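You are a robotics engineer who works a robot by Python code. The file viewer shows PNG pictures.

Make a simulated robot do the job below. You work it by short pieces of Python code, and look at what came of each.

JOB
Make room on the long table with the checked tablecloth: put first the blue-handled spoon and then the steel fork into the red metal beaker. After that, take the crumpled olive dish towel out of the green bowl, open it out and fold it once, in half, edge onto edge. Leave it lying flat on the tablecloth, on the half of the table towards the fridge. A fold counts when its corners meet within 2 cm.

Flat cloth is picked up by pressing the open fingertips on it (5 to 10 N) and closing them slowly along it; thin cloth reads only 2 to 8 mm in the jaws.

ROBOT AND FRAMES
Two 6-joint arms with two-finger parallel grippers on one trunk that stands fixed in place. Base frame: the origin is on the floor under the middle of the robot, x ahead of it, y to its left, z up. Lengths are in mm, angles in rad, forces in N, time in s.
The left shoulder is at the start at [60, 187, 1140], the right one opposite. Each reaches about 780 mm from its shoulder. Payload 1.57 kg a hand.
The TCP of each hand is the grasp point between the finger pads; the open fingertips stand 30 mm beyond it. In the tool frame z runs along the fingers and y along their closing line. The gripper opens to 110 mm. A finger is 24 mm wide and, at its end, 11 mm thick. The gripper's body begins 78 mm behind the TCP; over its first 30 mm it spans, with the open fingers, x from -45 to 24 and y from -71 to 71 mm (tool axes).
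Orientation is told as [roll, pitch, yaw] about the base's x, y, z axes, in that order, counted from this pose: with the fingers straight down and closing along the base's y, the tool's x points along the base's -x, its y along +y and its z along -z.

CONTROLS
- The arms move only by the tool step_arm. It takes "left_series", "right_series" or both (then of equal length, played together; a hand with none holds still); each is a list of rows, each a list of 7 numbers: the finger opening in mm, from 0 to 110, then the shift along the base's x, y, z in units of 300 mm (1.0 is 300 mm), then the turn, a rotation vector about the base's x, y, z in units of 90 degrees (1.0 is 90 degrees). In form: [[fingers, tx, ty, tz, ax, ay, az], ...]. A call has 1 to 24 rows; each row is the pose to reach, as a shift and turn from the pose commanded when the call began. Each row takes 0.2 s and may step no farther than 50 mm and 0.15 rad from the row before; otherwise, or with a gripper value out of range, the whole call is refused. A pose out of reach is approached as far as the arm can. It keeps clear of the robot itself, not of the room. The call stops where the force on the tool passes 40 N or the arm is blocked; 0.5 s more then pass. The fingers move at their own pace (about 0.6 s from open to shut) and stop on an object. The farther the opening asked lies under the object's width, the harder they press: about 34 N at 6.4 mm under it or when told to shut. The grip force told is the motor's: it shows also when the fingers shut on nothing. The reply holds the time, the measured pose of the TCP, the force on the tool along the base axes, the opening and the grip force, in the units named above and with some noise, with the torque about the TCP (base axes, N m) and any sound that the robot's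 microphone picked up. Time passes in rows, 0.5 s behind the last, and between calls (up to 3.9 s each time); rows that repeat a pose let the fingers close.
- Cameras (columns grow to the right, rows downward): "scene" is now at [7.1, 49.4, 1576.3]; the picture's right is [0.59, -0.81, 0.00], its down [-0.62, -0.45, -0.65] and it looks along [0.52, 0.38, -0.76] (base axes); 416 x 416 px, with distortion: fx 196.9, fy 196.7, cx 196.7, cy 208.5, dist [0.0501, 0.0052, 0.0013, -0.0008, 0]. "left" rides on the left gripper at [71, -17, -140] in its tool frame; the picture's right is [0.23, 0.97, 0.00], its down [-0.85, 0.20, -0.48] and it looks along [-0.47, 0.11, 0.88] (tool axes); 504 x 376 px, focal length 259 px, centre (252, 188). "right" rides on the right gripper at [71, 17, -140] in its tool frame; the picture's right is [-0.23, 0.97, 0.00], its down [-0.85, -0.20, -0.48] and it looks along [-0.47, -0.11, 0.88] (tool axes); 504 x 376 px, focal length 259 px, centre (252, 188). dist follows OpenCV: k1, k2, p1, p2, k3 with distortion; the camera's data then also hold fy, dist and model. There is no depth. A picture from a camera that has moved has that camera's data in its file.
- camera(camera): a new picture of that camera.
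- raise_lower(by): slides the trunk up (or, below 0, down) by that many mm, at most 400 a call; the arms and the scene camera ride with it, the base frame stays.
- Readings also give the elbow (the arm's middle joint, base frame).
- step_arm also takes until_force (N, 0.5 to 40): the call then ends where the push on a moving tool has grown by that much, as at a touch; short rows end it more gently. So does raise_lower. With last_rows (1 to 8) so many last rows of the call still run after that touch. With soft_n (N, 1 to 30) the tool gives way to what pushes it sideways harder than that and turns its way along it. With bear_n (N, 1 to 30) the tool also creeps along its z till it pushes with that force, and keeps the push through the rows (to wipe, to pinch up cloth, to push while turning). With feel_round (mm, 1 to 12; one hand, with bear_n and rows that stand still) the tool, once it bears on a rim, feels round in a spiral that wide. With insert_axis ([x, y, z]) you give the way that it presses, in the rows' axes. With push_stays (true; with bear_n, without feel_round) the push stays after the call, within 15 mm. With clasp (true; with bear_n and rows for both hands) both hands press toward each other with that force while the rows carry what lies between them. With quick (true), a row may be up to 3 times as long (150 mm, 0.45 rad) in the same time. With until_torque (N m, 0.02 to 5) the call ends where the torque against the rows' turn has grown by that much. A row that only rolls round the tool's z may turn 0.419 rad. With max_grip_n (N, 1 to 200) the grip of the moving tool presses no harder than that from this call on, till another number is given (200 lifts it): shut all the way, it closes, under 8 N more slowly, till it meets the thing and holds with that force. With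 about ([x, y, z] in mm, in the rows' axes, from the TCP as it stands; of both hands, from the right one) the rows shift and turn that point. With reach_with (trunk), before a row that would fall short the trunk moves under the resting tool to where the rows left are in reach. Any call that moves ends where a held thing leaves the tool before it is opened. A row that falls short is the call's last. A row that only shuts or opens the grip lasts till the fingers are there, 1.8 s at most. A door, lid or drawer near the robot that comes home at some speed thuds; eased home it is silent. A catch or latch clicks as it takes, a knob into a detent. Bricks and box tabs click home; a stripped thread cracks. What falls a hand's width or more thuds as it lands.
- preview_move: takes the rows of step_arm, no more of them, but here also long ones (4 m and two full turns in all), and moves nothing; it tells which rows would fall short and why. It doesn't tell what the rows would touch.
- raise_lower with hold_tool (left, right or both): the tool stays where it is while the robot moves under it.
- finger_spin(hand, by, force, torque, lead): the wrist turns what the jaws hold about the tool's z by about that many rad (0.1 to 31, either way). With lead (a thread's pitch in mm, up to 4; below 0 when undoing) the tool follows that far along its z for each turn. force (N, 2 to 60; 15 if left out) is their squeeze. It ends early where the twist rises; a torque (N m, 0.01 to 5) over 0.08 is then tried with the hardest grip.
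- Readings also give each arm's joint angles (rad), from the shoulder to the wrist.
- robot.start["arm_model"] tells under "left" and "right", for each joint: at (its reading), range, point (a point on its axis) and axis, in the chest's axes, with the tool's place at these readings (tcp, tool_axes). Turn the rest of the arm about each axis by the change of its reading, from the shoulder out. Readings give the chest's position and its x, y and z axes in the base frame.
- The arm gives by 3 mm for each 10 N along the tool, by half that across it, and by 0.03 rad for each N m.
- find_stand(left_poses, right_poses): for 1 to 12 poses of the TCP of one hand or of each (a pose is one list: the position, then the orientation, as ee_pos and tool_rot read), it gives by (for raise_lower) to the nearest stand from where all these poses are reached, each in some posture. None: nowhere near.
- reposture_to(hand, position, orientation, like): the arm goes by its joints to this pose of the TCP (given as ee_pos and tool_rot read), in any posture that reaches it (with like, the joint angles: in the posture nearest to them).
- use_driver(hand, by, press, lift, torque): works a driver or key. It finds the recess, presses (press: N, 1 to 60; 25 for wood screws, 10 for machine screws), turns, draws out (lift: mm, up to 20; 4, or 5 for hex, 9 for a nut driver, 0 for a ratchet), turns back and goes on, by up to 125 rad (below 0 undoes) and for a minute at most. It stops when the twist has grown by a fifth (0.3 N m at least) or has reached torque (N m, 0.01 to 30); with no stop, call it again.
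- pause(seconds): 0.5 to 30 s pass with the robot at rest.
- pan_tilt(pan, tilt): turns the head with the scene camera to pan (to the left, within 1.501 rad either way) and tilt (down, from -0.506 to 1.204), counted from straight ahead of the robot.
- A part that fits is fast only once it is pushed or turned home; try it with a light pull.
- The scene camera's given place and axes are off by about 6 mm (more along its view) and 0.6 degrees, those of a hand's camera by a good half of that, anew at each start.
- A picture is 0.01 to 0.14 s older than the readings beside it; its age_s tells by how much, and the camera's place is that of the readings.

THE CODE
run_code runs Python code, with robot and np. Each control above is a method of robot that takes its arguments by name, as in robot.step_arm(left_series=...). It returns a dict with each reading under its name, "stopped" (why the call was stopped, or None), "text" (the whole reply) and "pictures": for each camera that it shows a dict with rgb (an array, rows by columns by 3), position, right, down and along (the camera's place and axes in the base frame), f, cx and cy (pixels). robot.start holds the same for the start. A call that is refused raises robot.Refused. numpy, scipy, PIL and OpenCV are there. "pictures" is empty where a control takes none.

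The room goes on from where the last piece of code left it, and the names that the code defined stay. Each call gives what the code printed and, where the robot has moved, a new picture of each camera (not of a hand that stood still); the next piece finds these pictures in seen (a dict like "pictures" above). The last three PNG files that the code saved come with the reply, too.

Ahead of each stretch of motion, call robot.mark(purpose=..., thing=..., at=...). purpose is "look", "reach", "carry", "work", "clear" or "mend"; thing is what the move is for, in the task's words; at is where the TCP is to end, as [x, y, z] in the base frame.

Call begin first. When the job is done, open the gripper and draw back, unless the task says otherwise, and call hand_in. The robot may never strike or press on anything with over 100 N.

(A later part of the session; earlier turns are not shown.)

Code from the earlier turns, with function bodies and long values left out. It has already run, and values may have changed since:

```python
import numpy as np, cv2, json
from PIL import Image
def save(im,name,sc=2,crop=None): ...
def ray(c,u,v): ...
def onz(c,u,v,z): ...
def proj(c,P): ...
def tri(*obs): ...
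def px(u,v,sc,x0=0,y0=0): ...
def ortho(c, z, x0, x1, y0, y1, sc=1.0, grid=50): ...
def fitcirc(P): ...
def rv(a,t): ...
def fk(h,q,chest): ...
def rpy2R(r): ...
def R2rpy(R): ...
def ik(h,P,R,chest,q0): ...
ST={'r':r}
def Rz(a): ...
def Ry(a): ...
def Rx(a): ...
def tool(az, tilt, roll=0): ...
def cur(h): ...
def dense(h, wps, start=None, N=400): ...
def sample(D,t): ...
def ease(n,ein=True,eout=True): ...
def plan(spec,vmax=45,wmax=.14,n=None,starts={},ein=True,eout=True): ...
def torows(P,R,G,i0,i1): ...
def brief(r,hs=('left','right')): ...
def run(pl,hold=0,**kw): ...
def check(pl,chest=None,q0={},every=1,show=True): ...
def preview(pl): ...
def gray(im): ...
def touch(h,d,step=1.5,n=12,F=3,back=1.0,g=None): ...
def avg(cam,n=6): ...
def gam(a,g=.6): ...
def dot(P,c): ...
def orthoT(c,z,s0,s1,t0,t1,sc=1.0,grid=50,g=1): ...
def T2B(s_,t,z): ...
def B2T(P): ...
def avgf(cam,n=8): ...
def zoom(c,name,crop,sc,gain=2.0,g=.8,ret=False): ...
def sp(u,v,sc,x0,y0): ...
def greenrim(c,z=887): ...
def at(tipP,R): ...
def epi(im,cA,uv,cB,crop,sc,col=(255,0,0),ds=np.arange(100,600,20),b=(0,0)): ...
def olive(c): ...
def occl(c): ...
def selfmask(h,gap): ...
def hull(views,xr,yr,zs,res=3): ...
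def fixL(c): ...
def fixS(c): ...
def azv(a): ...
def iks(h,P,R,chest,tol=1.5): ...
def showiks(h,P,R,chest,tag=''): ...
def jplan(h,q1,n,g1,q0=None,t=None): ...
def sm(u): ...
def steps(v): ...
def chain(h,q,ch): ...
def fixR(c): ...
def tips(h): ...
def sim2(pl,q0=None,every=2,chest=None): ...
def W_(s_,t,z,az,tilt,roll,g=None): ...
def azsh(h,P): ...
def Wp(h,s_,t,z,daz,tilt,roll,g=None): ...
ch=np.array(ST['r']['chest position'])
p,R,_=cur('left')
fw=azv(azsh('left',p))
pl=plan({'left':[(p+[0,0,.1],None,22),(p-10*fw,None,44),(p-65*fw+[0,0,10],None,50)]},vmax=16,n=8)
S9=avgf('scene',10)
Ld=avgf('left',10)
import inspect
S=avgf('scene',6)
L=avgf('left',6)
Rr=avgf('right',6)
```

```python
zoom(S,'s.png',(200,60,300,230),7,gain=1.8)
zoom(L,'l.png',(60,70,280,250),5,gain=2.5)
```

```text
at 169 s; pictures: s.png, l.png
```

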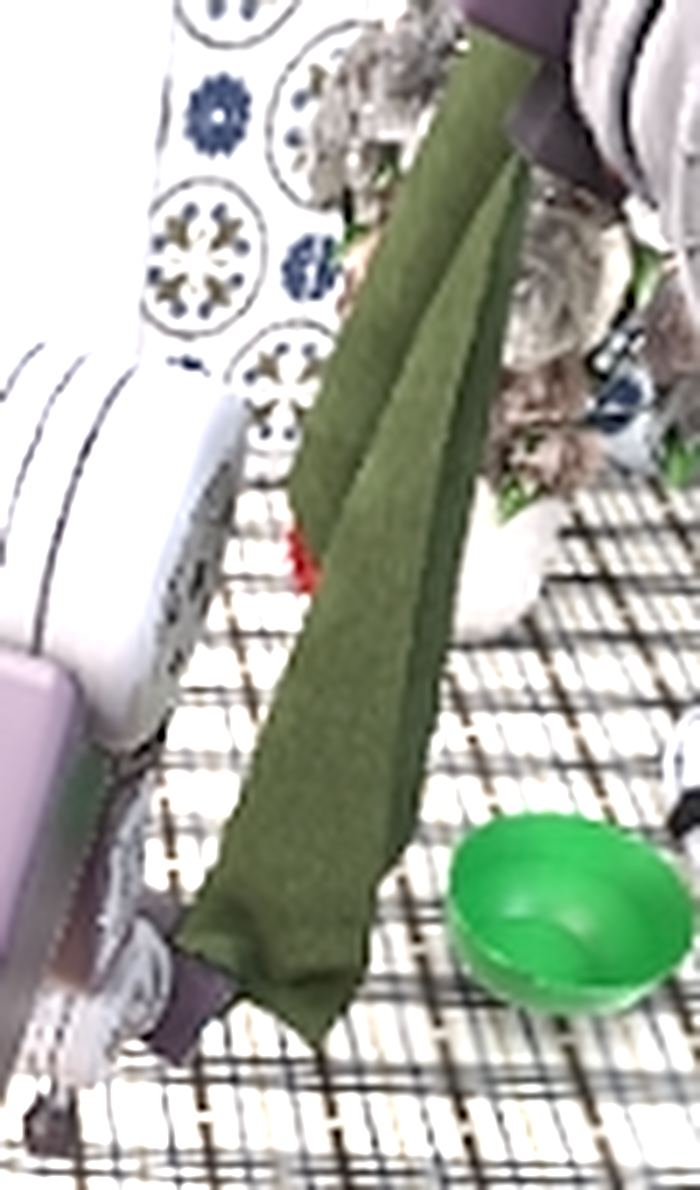

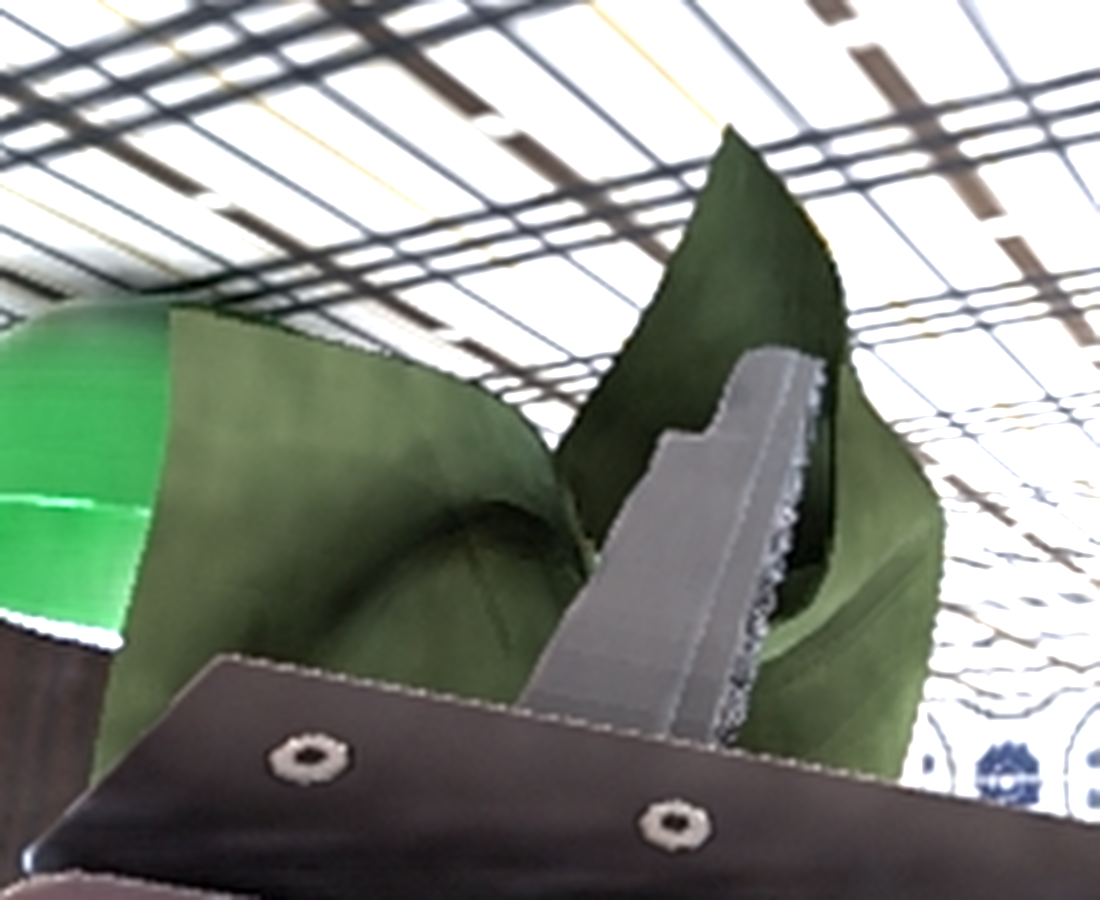

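```python
Lf=fixL(L);Sf=fixS(S)
A=tri((Lf,*px(171,309,5,60,70)),(Sf,*px(318,1048,7,200,60)))
print('A',A,B2T(A[0]))
pL,RL,_=cur('left')
print('A in tool',RL.T@(A[0]-pL))
B=tri((Lf,*px(942,515,5,60,70)),(Sf,*px(178,940,7,200,60)))
print('B',B,B2T(B[0]),RL.T@(B[0]-pL))
E=tips('right');print('E',E,B2T(E),np.linalg.norm(A[0]-E))
im=zoom(S,'',(200,120,300,230),9,gain=1.8,ret=True)
crop=np.array((200,120,300,230))
epi(im,Lf,px(730,125,5,60,70),Sf,crop,9,(255,0,0),ds=np.arange(100,330,10))
epi(im,Lf,px(171,309,5,60,70),Sf,crop,9,(0,0,255),ds=np.arange(100,330,10))
epi(im,Lf,px(942,515,5,60,70),Sf,crop,9,(255,255,0),ds=np.arange(100,330,10))
for yy in(-30,30):
    for zz in (-40,0,30):
        u=(proj(Sf,pL+RL@[0,yy,zz])[0]-crop[:2]+.5)*9;cv2.circle(im,tuple(u.astype(int)),5,(255,0,255),-1)
Image.fromarray(im).save('s.png')
print(Lf['position'],B2T(Lf['position']))
```

```text
A (array([465.6, 218.3, 915.9]), [1.1, 1.1]) [523.0169  44.1342 915.9   ]
A in tool [   1.61615566 -106.75214193   18.0440637 ]
B (array([464.9, 320.2, 929.8]), [1.8, 1.8]) [444.6126 109.2223 929.8   ] [-9.60076826 -5.37086399 31.20943878]
E [ 541.18822201  303.02635647 1415.35249586] [ 506.88005227  156.5229634  1415.35249586] 512.1961835122212
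[294.4 264.8 991.8] [377.1916 -56.8878 991.8   ]
at 169 s; pictures: s.png
```

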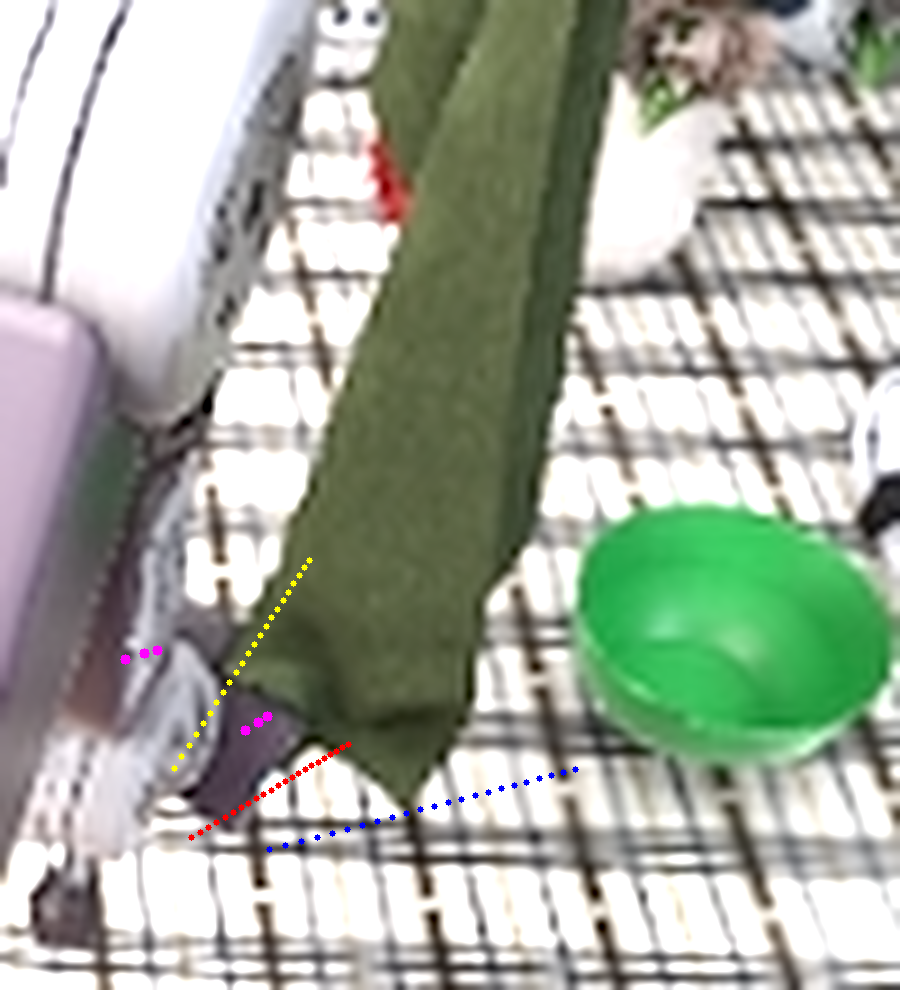

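```python
pl=plan({'left':[W_(432,72,930,32,41,-8,52),W_(468,18,928,48,42,-3,58),W_(532,-8,925,58,48,0,62)]},vmax=30,wmax=.1)
q=sim2(pl,every=1)
preview(pl)
am=robot.start['arm_model']['left'];print([j['range'] for j in am['joints']] if 'joints' in am else am)
```

```text
0 L [435. 106. 925.] [ 0.34  0.56  2.54 -0.02 -0.76 -0.21] 0 | R [ 506.  155. 1416.] [-0.84  0.56  0.78 -0.31  0.39 -2.48] 0 | sep 499 gap 187
1 L [433. 103. 926.] [ 0.32  0.54  2.55  0.03 -0.74 -0.2 ] 0 | R [ 506.  155. 1416.] [-0.84  0.56  0.78 -0.31  0.39 -2.48] 0 | sep 499 gap 185
2 L [431.  95. 928.] [ 0.27  0.52  2.57  0.14 -0.71 -0.19] 0 | R [ 506.  155. 1416.] [-0.84  0.56  0.78 -0.31  0.39 -2.48] 0 | sep 498 gap 179
3 L [431.  85. 929.] [ 0.19  0.48  2.57  0.32 -0.65 -0.21] 2 | R [ 506.  155. 1416.] [-0.84  0.56  0.78 -0.31  0.39 -2.48] 0 | sep 498 gap 169
4 L [432.  73. 930.] [ 0.11  0.46  2.57  0.52 -0.61 -0.23] 1 | R [ 506.  155. 1416.] [-0.84  0.56  0.78 -0.31  0.39 -2.48] 0 | sep 499 gap 160
5 L [437.  60. 930.] [-0.01  0.46  2.57  0.74 -0.63 -0.24] 1 | R [ 506.  155. 1416.] [-0.84  0.56  0.78 -0.31  0.39 -2.48] 0 | sep 500 gap 147
6 L [446.  44. 929.] [-0.13  0.47  2.56  0.95 -0.66 -0.23] 0 | R [ 506.  155. 1416.] [-0.84  0.56  0.78 -0.31  0.39 -2.48] 0 | sep 503 gap 134
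7 L [459.  27. 929.] [-0.27  0.49  2.51  1.21 -0.67 -0.26] 0 | R [ 506.  155. 1416.] [-0.84  0.56  0.78 -0.31  0.39 -2.48] 0 | sep 506 gap 120
8 L [475.  13. 928.] [-0.39  0.53  2.44  1.45 -0.71 -0.3 ] 0 | R [ 506.  155. 1416.] [-0.84  0.56  0.78 -0.31  0.39 -2.48] 0 | sep 510 gap 108
9 L [500.   2. 927.] [-0.51  0.61  2.31  1.67 -0.79 -0.34] 0 | R [ 506.  155. 1416.] [-0.84  0.56  0.78 -0.31  0.39 -2.48] 0 | sep 513 gap 99
10 L [521.  -5. 926.] [-0.58  0.67  2.19  1.82 -0.86 -0.39] 0 | R [ 506.  155. 1416.] [-0.84  0.56  0.78 -0.31  0.39 -2.48] 0 | sep 516 gap 98
11 L [532.  -8. 925.] [-0.6   0.7   2.12  1.89 -0.89 -0.41] 0 | R [ 506.  155. 1416.] [-0.84  0.56  0.78 -0.31  0.39 -2.48] 0 | sep 518 gap 100
left hand would fall short: row 3, 4, 5 (row 3: joint 3 at its end (1 is at the shoulder); short by 14.0 mm and 0.105 rad; another posture of the arm reaches the last pose; with reach_with the robot looks for a place from which the rows are in reach)
{'at': [0.66514, 0.35901, 0.0, 0.96534, -0.00017, 1.81706, -0.6648], 'range': [[-2.25147, 2.25147], [-0.31416, 2.70526], [0.0, 0.0], [0.03491, 2.56563], [-2.86234, 2.86234], [-0.95993, 2.00713], [-3.00197, 3.00197]], 'point': [[58.9, 186.2, -99.4], [58.8, 186.0, 0.6], [82.5, 204.5, 80.9], [162.2, 267.0, 256.5], [217.1, 310.0, 308.6], [347.4, 412.3, 350.6], [347.5, 412.4, 280.6]], 'axis': [[-0.001, -0.0012, 1.0], [-0.6172, 0.7868, 0.0003], [0.0, 0.0, 0.0], [-0.6172, 0.7868, 0.0003], [-0.7628, -0.5983, -0.2454], [-0.6172, 0.7868, 0.0004], [-0.0011, -0.0014, 1.0]], 'slides': [False, False, False, False, False, False, False], 'tcp': [347.7, 412.6, 107.6], 'tool_axes': [[-1.0, -0.0004, -0.0011], [-0.0004, 1.0, 0.0014], [0.0011, 0.0014, -1.0]]}
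at 169 s; pictures: scene
```

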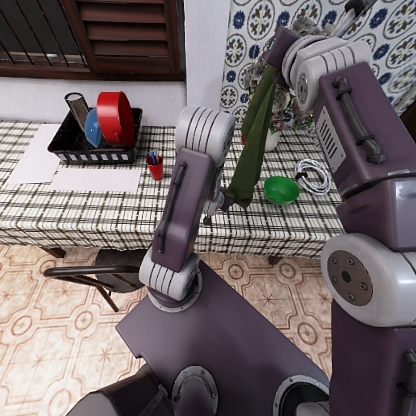

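```python
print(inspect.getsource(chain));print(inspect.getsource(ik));print(ch,ST['r']['chest position'])
qL0=np.array(ST['r']['left_joint angles']);qR0=np.array(ST['r']['right_joint angles'])
print(fk('left',qL0,ch)[2].round(),fk('right',qR0,ch)[2].round())
E0=tips('right');A0=np.array([465.6,218.3,915.9])
import itertools,time
res=[];t0=time.time()
for dz,(ds,dt),raz,rt in itertools.product((0,100,200),((0,0),(0,80),(-80,0),(-80,80),(-160,40),(80,0)),(42,57,27),(82,68)):
    c=np.array(ch,float)+[0,0,dz]
    E1=T2B(506+ds,155+dt,1418);Rr_=tool(raz,rt,160)
    qr,er=ik('right',at(E1,Rr_),Rr_,c,qR0)
    if er>1.5: continue
    A1=E1+Rz(raz-42)@(A0-E0)
    for mis,lt in itertools.product((35,),(45,58,70)):
        Rl=tool(raz+48-mis,lt,0);P=at(A1+20*Rl[:,2],Rl)
        ql,el=ik('left',P,Rl,c,[-.3,.7,0,2.1,1.5,-.7,-.3])
        g=np.linalg.norm(chain('left',ql,c)[:,None]-chain('right',qr,c)[None],axis=2).min()
        res.append((round(g),dz,ds,dt,raz,rt,mis,lt,round(el,1),ql[[0,1,3,4,5,6]].round(2),qr[[0,1,3,4,5,6]].round(2)))
res.sort(key=lambda a:-a[0])
for r_ in [r_ for r_ in res if r_[8]<2][:30]: print(r_)
print(time.time()-t0)
```

```text
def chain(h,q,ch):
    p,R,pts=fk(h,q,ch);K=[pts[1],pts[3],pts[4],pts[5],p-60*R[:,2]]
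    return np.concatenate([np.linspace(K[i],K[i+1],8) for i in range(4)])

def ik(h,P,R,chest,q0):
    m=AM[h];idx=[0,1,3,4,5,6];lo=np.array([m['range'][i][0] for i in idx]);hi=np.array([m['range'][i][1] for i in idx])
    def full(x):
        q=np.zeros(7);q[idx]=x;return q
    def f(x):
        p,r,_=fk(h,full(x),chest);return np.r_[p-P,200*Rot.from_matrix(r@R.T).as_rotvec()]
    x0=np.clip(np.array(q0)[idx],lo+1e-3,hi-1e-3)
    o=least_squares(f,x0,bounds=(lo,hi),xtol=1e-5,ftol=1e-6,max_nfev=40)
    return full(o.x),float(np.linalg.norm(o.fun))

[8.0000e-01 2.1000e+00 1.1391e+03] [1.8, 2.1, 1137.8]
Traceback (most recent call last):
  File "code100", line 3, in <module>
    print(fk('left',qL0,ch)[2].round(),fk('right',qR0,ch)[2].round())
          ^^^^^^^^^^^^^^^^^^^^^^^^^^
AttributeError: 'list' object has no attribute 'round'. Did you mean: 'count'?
at 169 s; pictures: none, as the robot has not moved
```

```python
print(np.array(fk('left',qL0,ch)[2]).round(),np.array(fk('right',qR0,ch)[2]).round())
E0=tips('right');A0=np.array([465.6,218.3,915.9])
import itertools,time
res=[];t0=time.time()
for dz,(ds,dt),raz,rt in itertools.product((0,100,200),((0,0),(0,80),(-80,0),(-80,80),(-160,40),(80,0)),(42,57,27),(82,68)):
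    c=np.array(ch,float)+[0,0,dz]
    E1=T2B(506+ds,155+dt,1418);Rr_=tool(raz,rt,160)
    qr,er=ik('right',at(E1,Rr_),Rr_,c,qR0)
    if er>1.5: continue
    A1=E1+Rz(raz-42)@(A0-E0)
    for mis,lt in itertools.product((35,),(45,58,70)):
        Rl=tool(raz+48-mis,lt,0);P=at(A1+20*Rl[:,2],Rl)
        ql,el=ik('left',P,Rl,c,[-.3,.7,0,2.1,1.5,-.7,-.3])
        g=np.linalg.norm(chain('left',ql,c)[:,None]-chain('right',qr,c)[None],axis=2).min()
        res.append((round(g),dz,ds,dt,raz,rt,mis,lt,round(el,1),ql[[0,1,3,4,5,6]].round(2),qr[[0,1,3,4,5,6]].round(2)))
res.sort(key=lambda a:-a[0])
for r_ in [r_ for r_ in res if r_[8]<2][:30]: print(r_)
print(time.time()-t0)
```

```text
[[  60.  188. 1040.]
 [  60.  188. 1140.]
 [ 102.  203. 1213.]
 [ 228.  246. 1366.]
 [ 263.  258. 1287.]
 [ 270.  261. 1116.]
 [ 317.  277. 1067.]] [[ 6.000e+01 -1.860e+02  1.039e+03]
 [ 6.000e+01 -1.870e+02  1.139e+03]
 [ 9.000e+01 -1.530e+02  1.212e+03]
 [ 1.790e+02 -5.300e+01  1.364e+03]
 [ 2.260e+02 -1.000e+00  1.415e+03]
 [ 3.370e+02  1.230e+02  1.454e+03]
 [ 3.890e+02  1.690e+02  1.445e+03]]
(197, 100, 80, 0, 42, 68, 35, 45, 0.0, array([-0.47,  1.17,  1.61,  1.79, -0.8 , -0.51]), array([-0.65,  0.58,  0.89,  0.17,  0.5 , -2.98]))
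(190, 200, 0, 80, 57, 82, 35, 45, 0.0, array([-0.24,  1.6 ,  1.  ,  1.97, -0.86, -0.73]), array([-0.67,  0.95,  0.85, -1.34, -0.33, -1.51]))
(183, 200, 80, 0, 27, 68, 35, 45, 0.0, array([-0.39,  1.42,  1.7 ,  1.1 , -0.78, -0.01]), array([-0.8 ,  0.59,  1.26, -1.2 ,  0.33, -1.49]))
(181, 200, -80, 0, 42, 68, 35, 45, 0.0, array([-0.22,  1.42,  1.98,  0.98, -0.91,  0.3 ]), array([-1.01,  0.65,  1.16, -1.03,  0.3 , -1.68]))
(180, 200, 0, 0, 42, 68, 35, 45, 0.0, array([-0.37,  1.42,  1.71,  1.34, -0.78, -0.01]), array([-0.83,  0.57,  1.29, -0.79,  0.13, -1.97]))
(179, 200, 0, 0, 27, 68, 35, 45, 0.0, array([-0.25,  1.42,  1.98,  0.78, -0.95,  0.26]), array([-0.97,  0.66,  1.15, -1.19,  0.5 , -1.45]))
(177, 200, 0, 80, 42, 82, 35, 58, 1.3, array([-0.27,  1.6 ,  1.39,  1.33, -0.96, -0.18]), array([-0.81,  0.9 ,  0.95, -2.59,  0.15, -0.18]))
(168, 100, 0, 0, 42, 68, 35, 45, 0.0, array([-0.37,  1.08,  1.97,  1.42, -0.77, -0.12]), array([-0.83,  0.59,  0.86, -0.19,  0.51, -2.59]))
(168, 200, -160, 40, 57, 68, 35, 45, 0.0, array([-0.02,  1.42,  1.83,  1.15, -0.82,  0.13]), array([-1.01,  0.97,  0.55, -0.02,  0.44, -2.77]))
(165, 100, 80, 0, 27, 68, 35, 45, 0.0, array([-0.39,  1.08,  1.97,  1.18, -0.75, -0.12]), array([-0.8 ,  0.62,  0.81, -0.54,  0.62, -2.21]))
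(164, 100, -80, 0, 42, 68, 35, 45, 0.0, array([-0.22,  1.06,  2.25,  1.04, -0.86,  0.21]), array([-1.01,  0.72,  0.64, -0.42,  0.66, -2.35]))
(160, 0, 80, 0, 42, 82, 35, 45, 0.0, array([-0.47,  0.87,  1.74,  1.94, -0.85, -0.73]), array([-0.65,  0.54,  0.8 ,  0.21,  0.38, -3.  ]))
(158, 100, 0, 0, 27, 68, 35, 45, 0.0, array([-0.25,  1.06,  2.25,  0.83, -0.89,  0.18]), array([-0.97,  0.74,  0.6 , -0.68,  0.79, -2.07]))
(156, 100, 80, 0, 42, 82, 35, 45, 0.0, array([-0.47,  1.17,  1.61,  1.79, -0.8 , -0.51]), array([-0.64,  0.48,  1.32, -0.85, -0.12, -1.96]))
(149, 200, 80, 0, 42, 82, 35, 45, 0.0, array([-0.47,  1.5 ,  1.33,  1.74, -0.79, -0.44]), array([-0.64,  0.57,  1.56, -0.22, -0.43, -2.61]))
(148, 200, 0, 0, 57, 82, 35, 45, 0.0, array([-0.4 ,  1.51,  1.31,  1.92, -0.85, -0.44]), array([-0.67,  0.61,  1.5 , -0.73, -0.5 , -2.18]))
(135, 100, 0, 80, 42, 82, 35, 58, 0.9, array([-0.27,  1.26,  1.72,  1.33, -0.96, -0.19]), array([-0.81,  1.  ,  0.34, -0.22,  0.38, -2.58]))
(134, 200, -80, 80, 57, 82, 35, 45, 0.0, array([-0.11,  1.48,  1.43,  1.58, -0.76, -0.34]), array([-0.83,  0.97,  0.79, -1.25, -0.17, -1.57]))
(133, 200, 0, 80, 42, 82, 35, 45, 0.0, array([-0.18,  1.46,  1.49,  1.33, -0.72, -0.27]), array([-0.81,  0.9 ,  0.95, -2.59,  0.15, -0.18]))
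(132, 0, 80, 0, 27, 82, 35, 58, 0.8, array([-0.49,  0.87,  2.12,  1.28, -0.96, -0.16]), array([-0.81,  0.6 ,  0.7 , -0.71,  0.53, -2.11]))
(122, 100, -80, 0, 42, 82, 35, 45, 0.0, array([-0.22,  1.06,  2.25,  1.04, -0.86,  0.21]), array([-1.02,  0.56,  1.17, -1.62,  0.28, -1.13]))
(121, 0, 0, 0, 42, 82, 35, 45, 0.0, array([-0.37,  0.74,  2.1 ,  1.64, -0.76, -0.43]), array([-0.84,  0.56,  0.77, -0.27,  0.39, -2.53]))
(121, 200, 0, 0, 27, 82, 35, 45, 0.0, array([-0.25,  1.42,  1.98,  0.78, -0.95,  0.26]), array([-0.99,  0.66,  1.41, -2.09,  0.61, -0.53]))
(120, 100, 80, 0, 27, 82, 35, 45, 0.0, array([-0.39,  1.08,  1.97,  1.18, -0.75, -0.12]), array([-0.81,  0.51,  1.26, -1.71,  0.34, -1.03]))
(120, 200, -80, 0, 42, 82, 35, 45, 0.0, array([-0.22,  1.42,  1.98,  0.98, -0.91,  0.3 ]), array([-1.02,  0.64,  1.43, -2.45,  0.45, -0.25]))
(119, 100, 0, 0, 27, 82, 35, 45, 0.0, array([-0.25,  1.06,  2.25,  0.83, -0.89,  0.18]), array([-0.99,  0.58,  1.14, -1.55,  0.52, -1.17]))
(118, 0, 80, 0, 27, 82, 35, 45, 0.0, array([-0.39,  0.74,  2.1 ,  1.41, -0.69, -0.43]), array([-0.81,  0.6 ,  0.7 , -0.71,  0.53, -2.11]))
(118, 100, 0, 0, 42, 82, 35, 45, 0.0, array([-0.37,  1.08,  1.97,  1.42, -0.77, -0.12]), array([-0.84,  0.49,  1.3 , -2.18,  0.12, -0.6 ]))
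(118, 100, -80, 0, 57, 82, 35, 45, 0.0, array([-0.29,  1.09,  1.94,  1.62, -0.78, -0.16]), array([-0.86,  0.54,  1.21, -1.33, -0.14, -1.49]))
(118, 200, 80, 0, 27, 82, 35, 45, 0.0, array([-0.39,  1.42,  1.7 ,  1.1 , -0.78, -0.01]), array([-0.81,  0.6 ,  1.51, -2.4 ,  0.51, -0.28]))
11.306231498718262
at 169 s; pictures: none, as the robot has not moved
```

```python
pR,RR_,_=cur('right')
def delay(pl,h,k0,k1):
    P,R,G=pl[h]
    idx=[0]*k0+list(range(len(P)))+[len(P)-1]*k1
    return (P[idx],R[idx],G[idx])
pa=plan({'left':[W_(443,80,903,29,39,-8,52),W_(478,30,900,38,41,-4,58),W_(560,-2,912,47,44,0,64),W_(612,-14,920,52,45,0,66)]},n=16)
pb=plan({'right':[(pR+T2B(92,6,0)-T2B(0,0,0),RR_,0)]},n=11)
pl={'left':pa['left'],'right':delay(pb,'right',4,1)}
q=sim2(pl,every=1)
preview(pl)
```

```text
0 L [435. 106. 925.] [ 0.34  0.56  2.54 -0.02 -0.76 -0.21] 0 | R [ 507.  157. 1415.] [-0.84  0.57  0.77 -0.31  0.4  -2.49] 0 | sep 498 gap 188
1 L [435. 105. 922.] [ 0.33  0.56  2.54  0.01 -0.75 -0.2 ] 0 | R [ 507.  157. 1415.] [-0.84  0.57  0.77 -0.31  0.4  -2.49] 0 | sep 501 gap 186
2 L [435. 102. 917.] [ 0.3   0.57  2.53  0.08 -0.72 -0.19] 0 | R [ 507.  157. 1415.] [-0.84  0.57  0.77 -0.31  0.4  -2.49] 0 | sep 506 gap 182
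3 L [436.  97. 911.] [ 0.25  0.57  2.52  0.18 -0.69 -0.18] 0 | R [ 507.  157. 1415.] [-0.84  0.57  0.77 -0.31  0.4  -2.49] 0 | sep 513 gap 175
4 L [439.  89. 906.] [ 0.19  0.57  2.51  0.29 -0.65 -0.18] 0 | R [ 507.  157. 1415.] [-0.84  0.57  0.77 -0.31  0.4  -2.49] 0 | sep 518 gap 167
5 L [443.  80. 903.] [ 0.13  0.57  2.5   0.41 -0.61 -0.19] 0 | R [ 510.  157. 1415.] [-0.83  0.56  0.77 -0.29  0.39 -2.5 ] 0 | sep 522 gap 162
6 L [450.  68. 902.] [ 0.04  0.58  2.52  0.54 -0.65 -0.16] 0 | R [ 517.  157. 1415.] [-0.81  0.56  0.78 -0.25  0.39 -2.55] 0 | sep 526 gap 156
7 L [460.  51. 900.] [-0.08  0.59  2.53  0.7  -0.68 -0.12] 0 | R [ 528.  158. 1415.] [-0.79  0.56  0.78 -0.18  0.38 -2.61] 0 | sep 530 gap 149
8 L [474.  34. 900.] [-0.2   0.6   2.52  0.88 -0.69 -0.11] 0 | R [ 538.  159. 1415.] [-0.77  0.56  0.78 -0.12  0.38 -2.67] 0 | sep 534 gap 142
9 L [489.  22. 901.] [-0.31  0.61  2.47  1.05 -0.69 -0.13] 0 | R [ 548.  159. 1415.] [-0.74  0.56  0.78 -0.05  0.37 -2.73] 0 | sep 536 gap 137
10 L [508.  14. 903.] [-0.4   0.63  2.4   1.24 -0.69 -0.2 ] 0 | R [ 558.  160. 1415.] [-0.72  0.56  0.78  0.01  0.38 -2.8 ] 0 | sep 535 gap 134
11 L [528.   7. 907.] [-0.47  0.65  2.31  1.44 -0.71 -0.29] 0 | R [ 568.  161. 1415.] [-0.69  0.57  0.77  0.08  0.38 -2.86] 0 | sep 533 gap 132
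12 L [550.   1. 910.] [-0.53  0.67  2.21  1.62 -0.74 -0.39] 0 | R [ 578.  161. 1415.] [-0.67  0.57  0.76  0.14  0.39 -2.92] 0 | sep 531 gap 132
13 L [570.  -5. 913.] [-0.58  0.71  2.1   1.77 -0.78 -0.48] 0 | R [ 588.  162. 1415.] [-0.65  0.58  0.75  0.2   0.4  -2.98] 0 | sep 529 gap 132
14 L [590. -10. 917.] [-0.62  0.74  1.98  1.9  -0.83 -0.58] 0 | R [ 595.  162. 1415.] [-0.63  0.59  0.73  0.22  0.41 -3.  ] 1 | sep 528 gap 130
15 L [605. -13. 919.] [-0.64  0.77  1.9   1.97 -0.87 -0.64] 0 | R [ 599.  163. 1416.] [-0.62  0.59  0.72  0.22  0.42 -3.  ] 2 | sep 527 gap 128
16 L [612. -14. 920.] [-0.65  0.79  1.85  2.01 -0.89 -0.67] 0 | R [ 599.  163. 1416.] [-0.62  0.59  0.72  0.22  0.42 -3.  ] 2 | sep 526 gap 127
every row is in reach
at 169 s; pictures: scene
```

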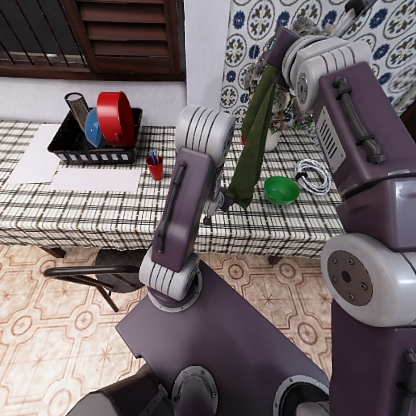

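```python
Rn=Rz(-2)@RR_
pa=plan({'left':[W_(443,80,903,29,39,-8,52),W_(472,40,900,35,40,-4,58),W_(525,18,905,38,42,0,64)]},n=12)
pb=plan({'right':[(at(T2B(592,165,1416),Rn),Rn,0)]},n=10)
pl={'left':delay(pa,'left',0,1),'right':delay(pb,'right',3,0)}
q=sim2(pl,every=2)
txt=robot.preview_move(**{h+'_series':torows(*v,0,13) for h,v in pl.items()})['text'];print(txt)
if 'every row' in txt:
    robot.mark(purpose='reach',thing='free corner of the olive dish towel',at=list(map(float,pl['left'][0][-1])))
    r=run(pl,hold=2)
    S=avgf('scene',6); L=avgf('left',6)
    zoom(S,'s.png',(210,70,330,240),6,gain=1.8)
    zoom(L,'l.png',(0,0,504,376),2,gain=2.2)
```

```text
0 L [435. 106. 925.] [ 0.34  0.56  2.54 -0.02 -0.76 -0.21] 0 | R [ 507.  157. 1415.] [-0.84  0.57  0.77 -0.31  0.4  -2.49] 0 | sep 498 gap 188
2 L [435. 103. 918.] [ 0.3   0.57  2.53  0.07 -0.73 -0.19] 0 | R [ 507.  157. 1415.] [-0.84  0.57  0.77 -0.31  0.4  -2.49] 0 | sep 506 gap 182
4 L [438.  91. 908.] [ 0.21  0.57  2.51  0.26 -0.66 -0.18] 0 | R [ 511.  157. 1415.] [-0.83  0.57  0.77 -0.29  0.39 -2.5 ] 0 | sep 517 gap 172
6 L [447.  73. 902.] [ 0.09  0.57  2.51  0.48 -0.63 -0.17] 0 | R [ 528.  159. 1416.] [-0.79  0.57  0.77 -0.21  0.39 -2.58] 0 | sep 527 gap 168
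8 L [470.  42. 900.] [-0.14  0.59  2.52  0.77 -0.67 -0.11] 0 | R [ 549.  161. 1416.] [-0.75  0.57  0.76 -0.12  0.39 -2.67] 0 | sep 535 gap 154
10 L [503.  23. 902.] [-0.32  0.61  2.45  1.05 -0.67 -0.14] 0 | R [ 570.  163. 1416.] [-0.7   0.58  0.74 -0.02  0.39 -2.76] 0 | sep 536 gap 145
12 L [525.  18. 905.] [-0.39  0.63  2.37  1.21 -0.67 -0.2 ] 0 | R [ 588.  165. 1416.] [-0.67  0.6   0.71  0.05  0.41 -2.84] 0 | sep 535 gap 146
13 L [525.  18. 905.] [-0.39  0.63  2.37  1.21 -0.67 -0.2 ] 0 | R [ 592.  165. 1416.] [-0.66  0.6   0.71  0.07  0.41 -2.85] 0 | sep 536 gap 147
every row is in reach
t 173.0 stopped: None
  left [430.8, 185.0, 929.4] [0.001, -0.731, 0.66] F [0.2, -1.0, -0.3] gap 63.9 grip 0.0 q [-0.401, 0.614, 0.0, 2.374, 1.234, -0.668, -0.22]
  right [579.3, 226.2, 1420.0] [-1.176, 1.191, 2.632] F [0.6, 0.3, 0.0] gap 1.9 grip 34.1 q [-0.661, 0.597, 0.0, 0.703, 0.073, 0.414, -2.861]
   left joints allow a turn about the tool's z of: [2.793, -3.142] | right joints allow a turn about the tool's z of: [5.76, -0.175] | chest position: [1.0, 1.1, 1139.3]
at 174 s; pictures: scene, right, left, s.png, l.png
```

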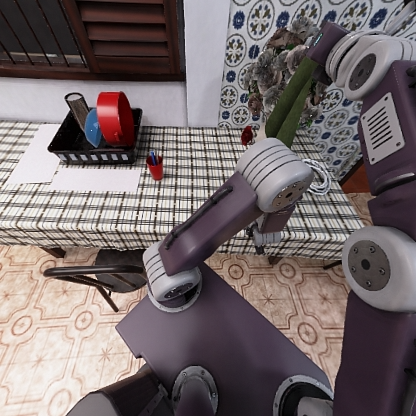

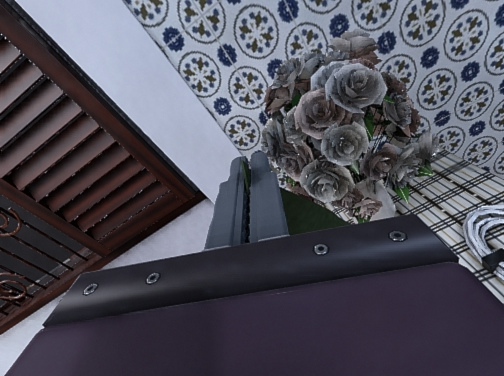

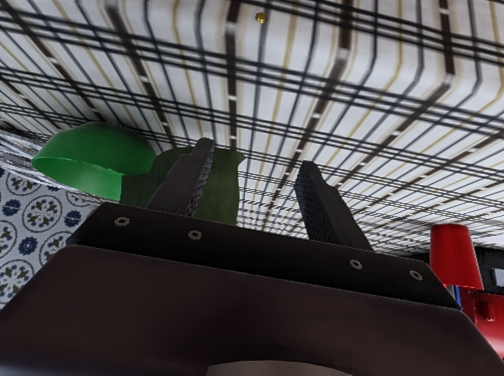

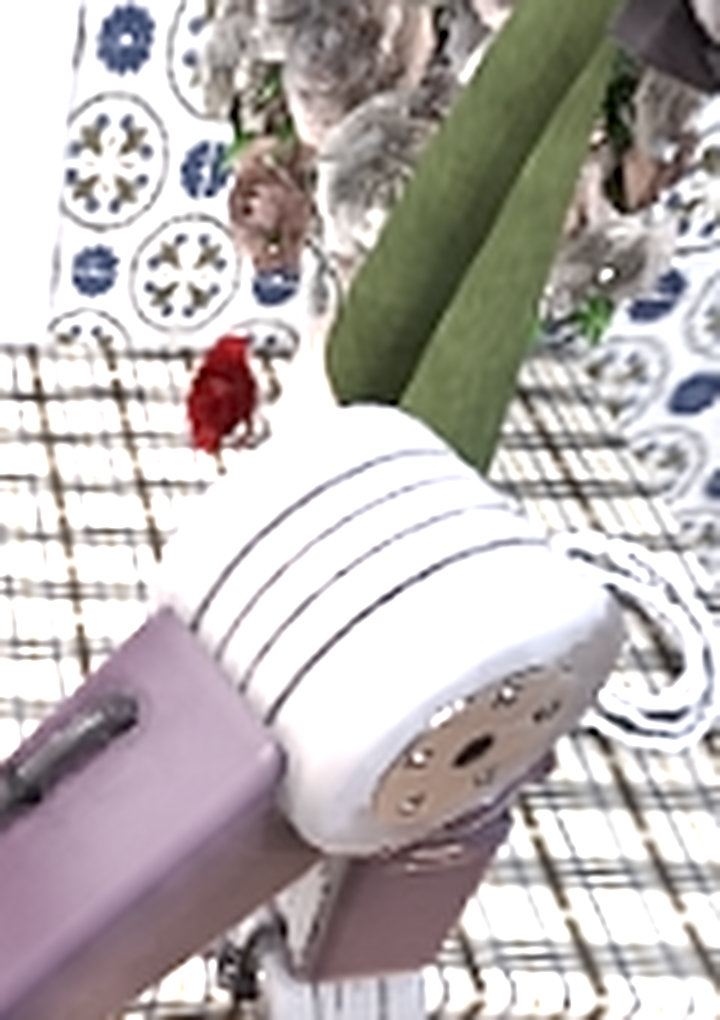

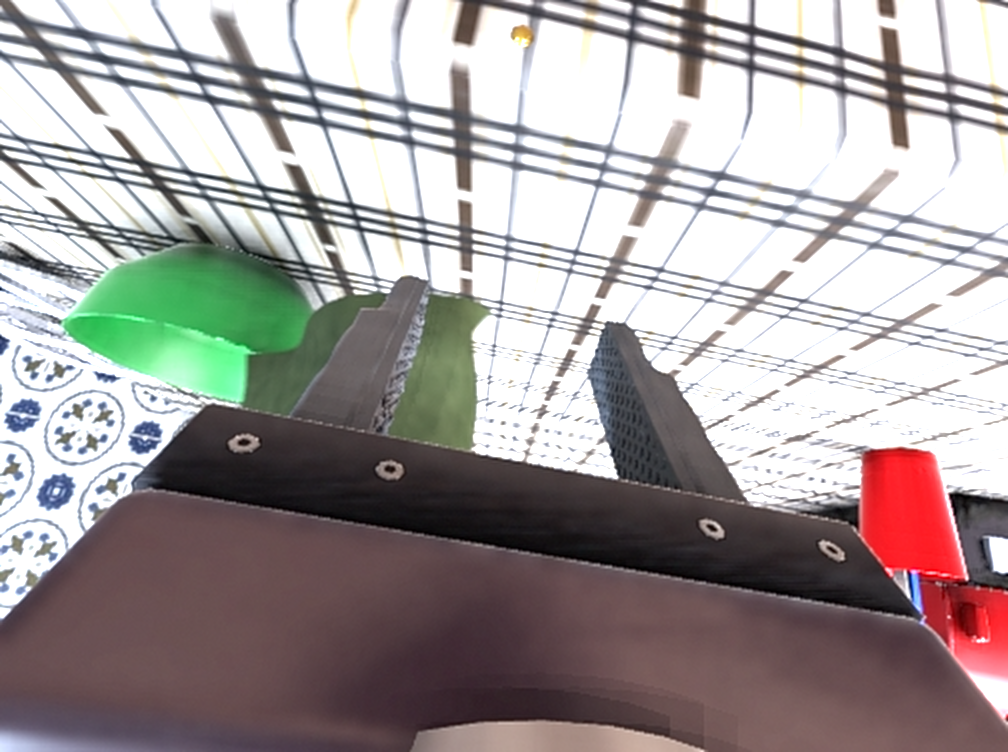

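```python
L=avgf('left',10);L1=L
zoom(L,'l.png',(90,115,270,240),6,gain=3.0)
zoom(L,'l2.png',(240,0,285,40),12,gain=1.5)
Lf=fixL(L);print(B2T(Lf['position']), B2T(onz(Lf,260,17,829)))
for nm,uv in dict(A=(122,174),C=(244,156),k=(176,147)).items():
    o,d=ray(Lf,*uv);print(nm,[B2T(o+k*d).round().tolist() for k in range(160,380,30)])
```

```text
[ 539.848  -151.8577  986.3   ] [545.09902518 -34.58851989 829.        ]
A [[602.0, -12.0, 941.0], [614.0, 14.0, 932.0], [626.0, 41.0, 924.0], [638.0, 67.0, 915.0], [649.0, 93.0, 907.0], [661.0, 120.0, 898.0], [673.0, 146.0, 890.0], [685.0, 172.0, 881.0]]
C [[539.0, -9.0, 914.0], [538.0, 18.0, 900.0], [538.0, 44.0, 887.0], [538.0, 71.0, 873.0], [538.0, 98.0, 860.0], [537.0, 125.0, 846.0], [537.0, 151.0, 833.0], [537.0, 178.0, 819.0]]
k [[578.0, -12.0, 919.0], [586.0, 14.0, 906.0], [593.0, 40.0, 893.0], [600.0, 66.0, 880.0], [607.0, 93.0, 868.0], [615.0, 119.0, 855.0], [622.0, 145.0, 842.0], [629.0, 171.0, 830.0]]
at 175 s; pictures: l.png, l2.png
```

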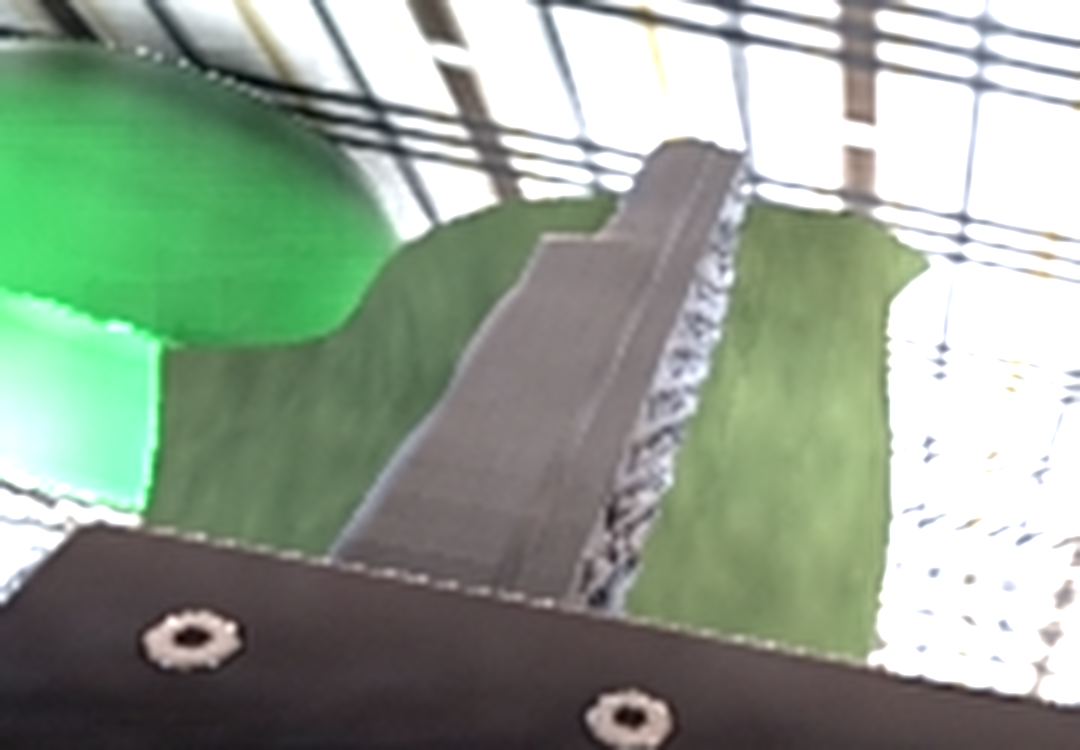

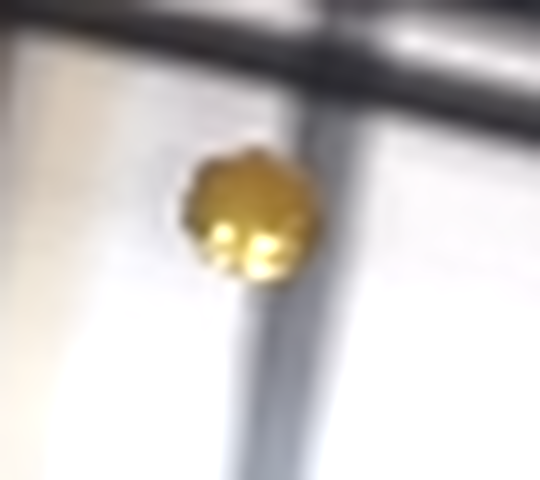

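```python
pl=plan({'left':[W_(575,14,908,47,42,-6,70),W_(618,22,910,54,42,-12,76)]},vmax=25,wmax=.1)
q=sim2(pl,every=2)
n=len(pl['left'][0])-1
txt=robot.preview_move(**{h+'_series':torows(*v,0,n) for h,v in pl.items()})['text'];print(txt)
if 'every row' in txt:
    robot.mark(purpose='reach',thing='free corner of the olive dish towel',at=list(map(float,pl['left'][0][-1])))
    r=run(pl,hold=1)
    S=avgf('scene',6); L2=avgf('left',10)
    zoom(S,'s.png',(210,70,330,240),6,gain=1.8)
    zoom(L2,'l.png',(120,100,340,250),5,gain=2.8)
```

```text
0 L [527.  16. 907.] [-0.4   0.62  2.37  1.23 -0.67 -0.22] 0 | R [ 590.  164. 1418.] [-0.66  0.6   0.7   0.07  0.41 -2.86] 0 | sep 536 gap 147
2 L [550.  14. 907.] [-0.46  0.66  2.23  1.5  -0.67 -0.44] 0 | R [ 590.  164. 1418.] [-0.66  0.6   0.7   0.07  0.41 -2.86] 0 | sep 534 gap 139
4 L [595.  16. 909.] [-0.53  0.77  1.92  1.91 -0.77 -0.83] 0 | R [ 590.  164. 1418.] [-0.66  0.6   0.7   0.07  0.41 -2.86] 0 | sep 531 gap 135
6 L [618.  22. 910.] [-0.54  0.84  1.73  2.06 -0.85 -1.01] 0 | R [ 590.  164. 1418.] [-0.66  0.6   0.7   0.07  0.41 -2.86] 0 | sep 529 gap 140
every row is in reach
t 177.0 stopped: None
  left [498.7, 115.3, 931.6] [0.184, -0.718, 0.666] F [0.0, 0.1, 0.1] gap 76.0 grip 0.0 q [-0.539, 0.833, 0.0, 1.738, 2.053, -0.853, -1.002]
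   left joints allow a turn about the tool's z of: [1.92, -4.014] | chest position: [1.1, 0.8, 1139.3]
at 177 s; pictures: scene, left, s.png, l.png
```

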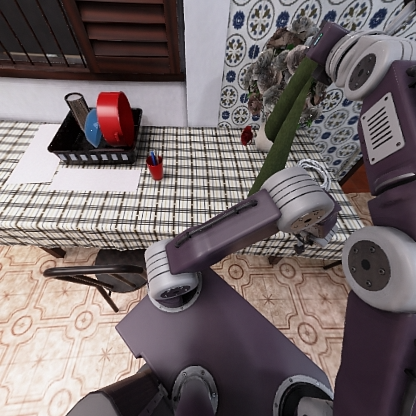

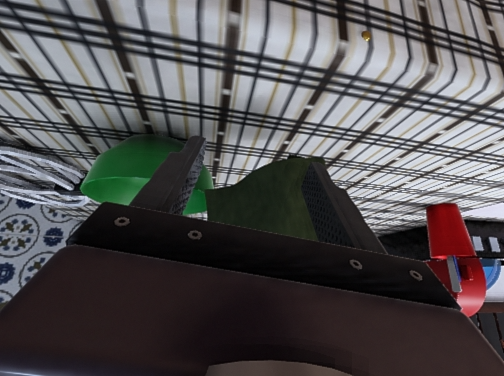

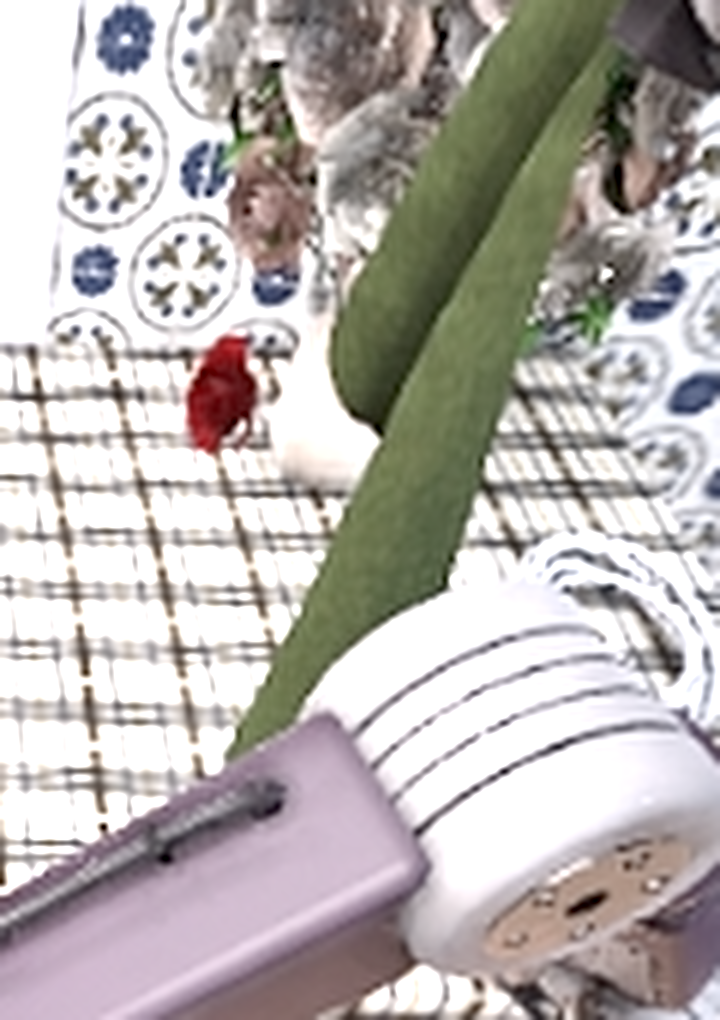

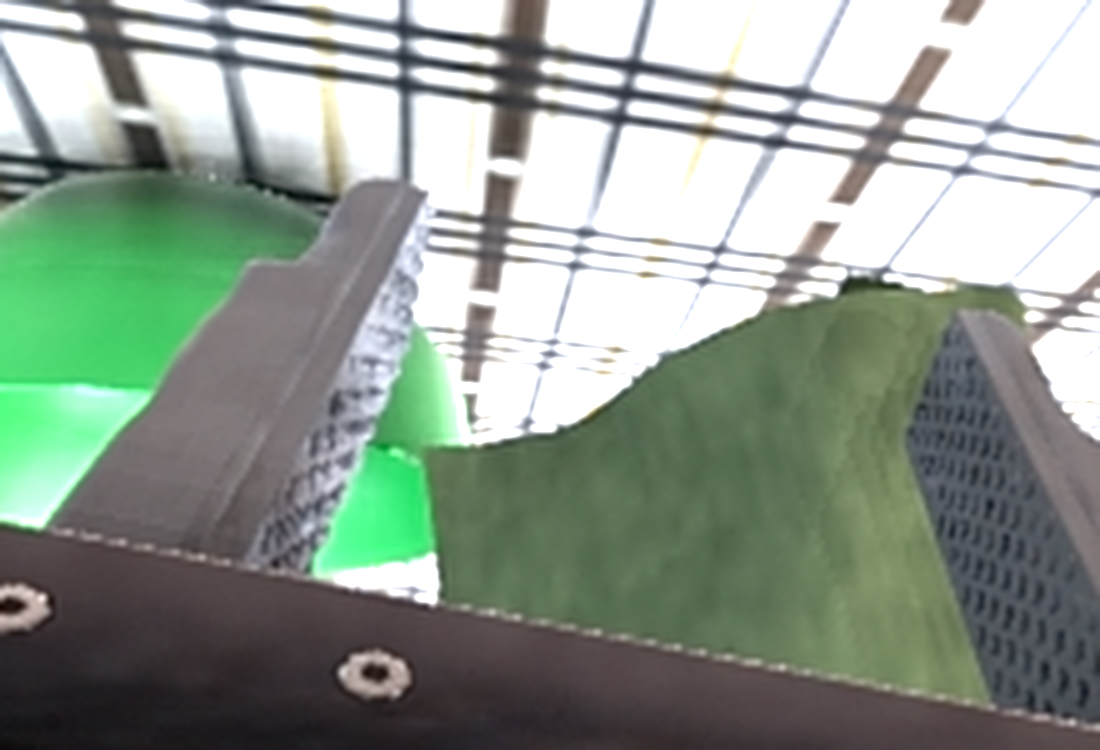

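```python
La=fixL(L1);Lb=fixL(L2)
A=tri((La,*px(160,343,6,90,115)),(Lb,*px(424,448,5,120,100)));print('A',A,B2T(A[0]),np.linalg.norm(A[0]-tips('right')))
# hem polyline in view a
hema=np.array([px(u,v,6,90,115) for u,v in [(160,343),(230,346),(300,340),(340,328),(365,292),(400,245),(450,220),(520,200),(600,193),(750,205),(860,215),(925,262)]])
dn=np.concatenate([np.linspace(hema[i],hema[i+1],20) for i in range(len(hema)-1)])
for u,v in [(424,448),(480,445),(530,437),(575,427),(620,395),(665,360),(720,332),(780,307),(840,293),(900,290),(960,287),(1015,290)]:
    ub=px(u,v,5,120,100);c=[tri((La,*a),(Lb,*ub)) for a in dn]
    e=np.array([k[1][0] for k in c]);z=np.array([k[0][2] for k in c]);t=np.array([B2T(k[0])[1] for k in c])
    ok=np.where((e<.6)&(t>10)&(t<220)&(z>829))[0]
    print((u,v),[B2T(c[i][0]).round().tolist() for i in (ok[[0,len(ok)//2,-1]] if len(ok) else [])])
print(B2T(Lb['position']))
```

```text
A (array([579.6, 146.7, 909.2]), [0.9, 0.9]) [651.2069  85.2338 909.2   ] 516.6429067803242
(424, 448) []
(480, 445) [[643.0, 67.0, 914.0], [643.0, 70.0, 913.0], [642.0, 73.0, 912.0]]
(530, 437) [[636.0, 53.0, 918.0], [635.0, 65.0, 914.0], [633.0, 76.0, 909.0]]
(575, 427) [[628.0, 63.0, 912.0], [626.0, 71.0, 909.0], [626.0, 74.0, 907.0]]
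(620, 395) [[619.0, 67.0, 904.0], [619.0, 68.0, 903.0], [619.0, 69.0, 902.0]]
(665, 360) [[613.0, 58.0, 900.0], [613.0, 58.0, 899.0], [613.0, 59.0, 899.0]]
(720, 332) [[607.0, 47.0, 899.0], [606.0, 49.0, 897.0], [606.0, 51.0, 896.0]]
(780, 307) [[598.0, 42.0, 896.0], [597.0, 45.0, 893.0], [596.0, 48.0, 891.0]]
(840, 293) [[590.0, 37.0, 894.0], [586.0, 45.0, 889.0], [541.0, 155.0, 832.0]]
(900, 290) [[583.0, 28.0, 897.0], [574.0, 46.0, 886.0], [544.0, 110.0, 852.0]]
(960, 287) [[573.0, 27.0, 895.0], [559.0, 53.0, 881.0], [546.0, 78.0, 868.0]]
(1015, 290) [[569.0, 17.0, 900.0], [557.0, 38.0, 888.0], [546.0, 57.0, 878.0]]
[ 662.0524 -140.2277  987.5   ]
at 177 s; pictures: none, as the robot has not moved
```

```python
import os, sys, shutil
print(os.cpu_count(), sys.version)
import scipy;print(scipy.__version__,np.__version__)
S2=avgf('scene',10);R2=avgf('right',8)
zoom(S2,'s.png',(235,35,345,205),7,gain=2.6)
zoom(R2,'r.png',(200,130,380,250),5,gain=3.5)
```

```text
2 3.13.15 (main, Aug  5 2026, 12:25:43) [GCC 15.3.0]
1.16.1 2.3.5
at 177 s; pictures: s.png, r.png
```

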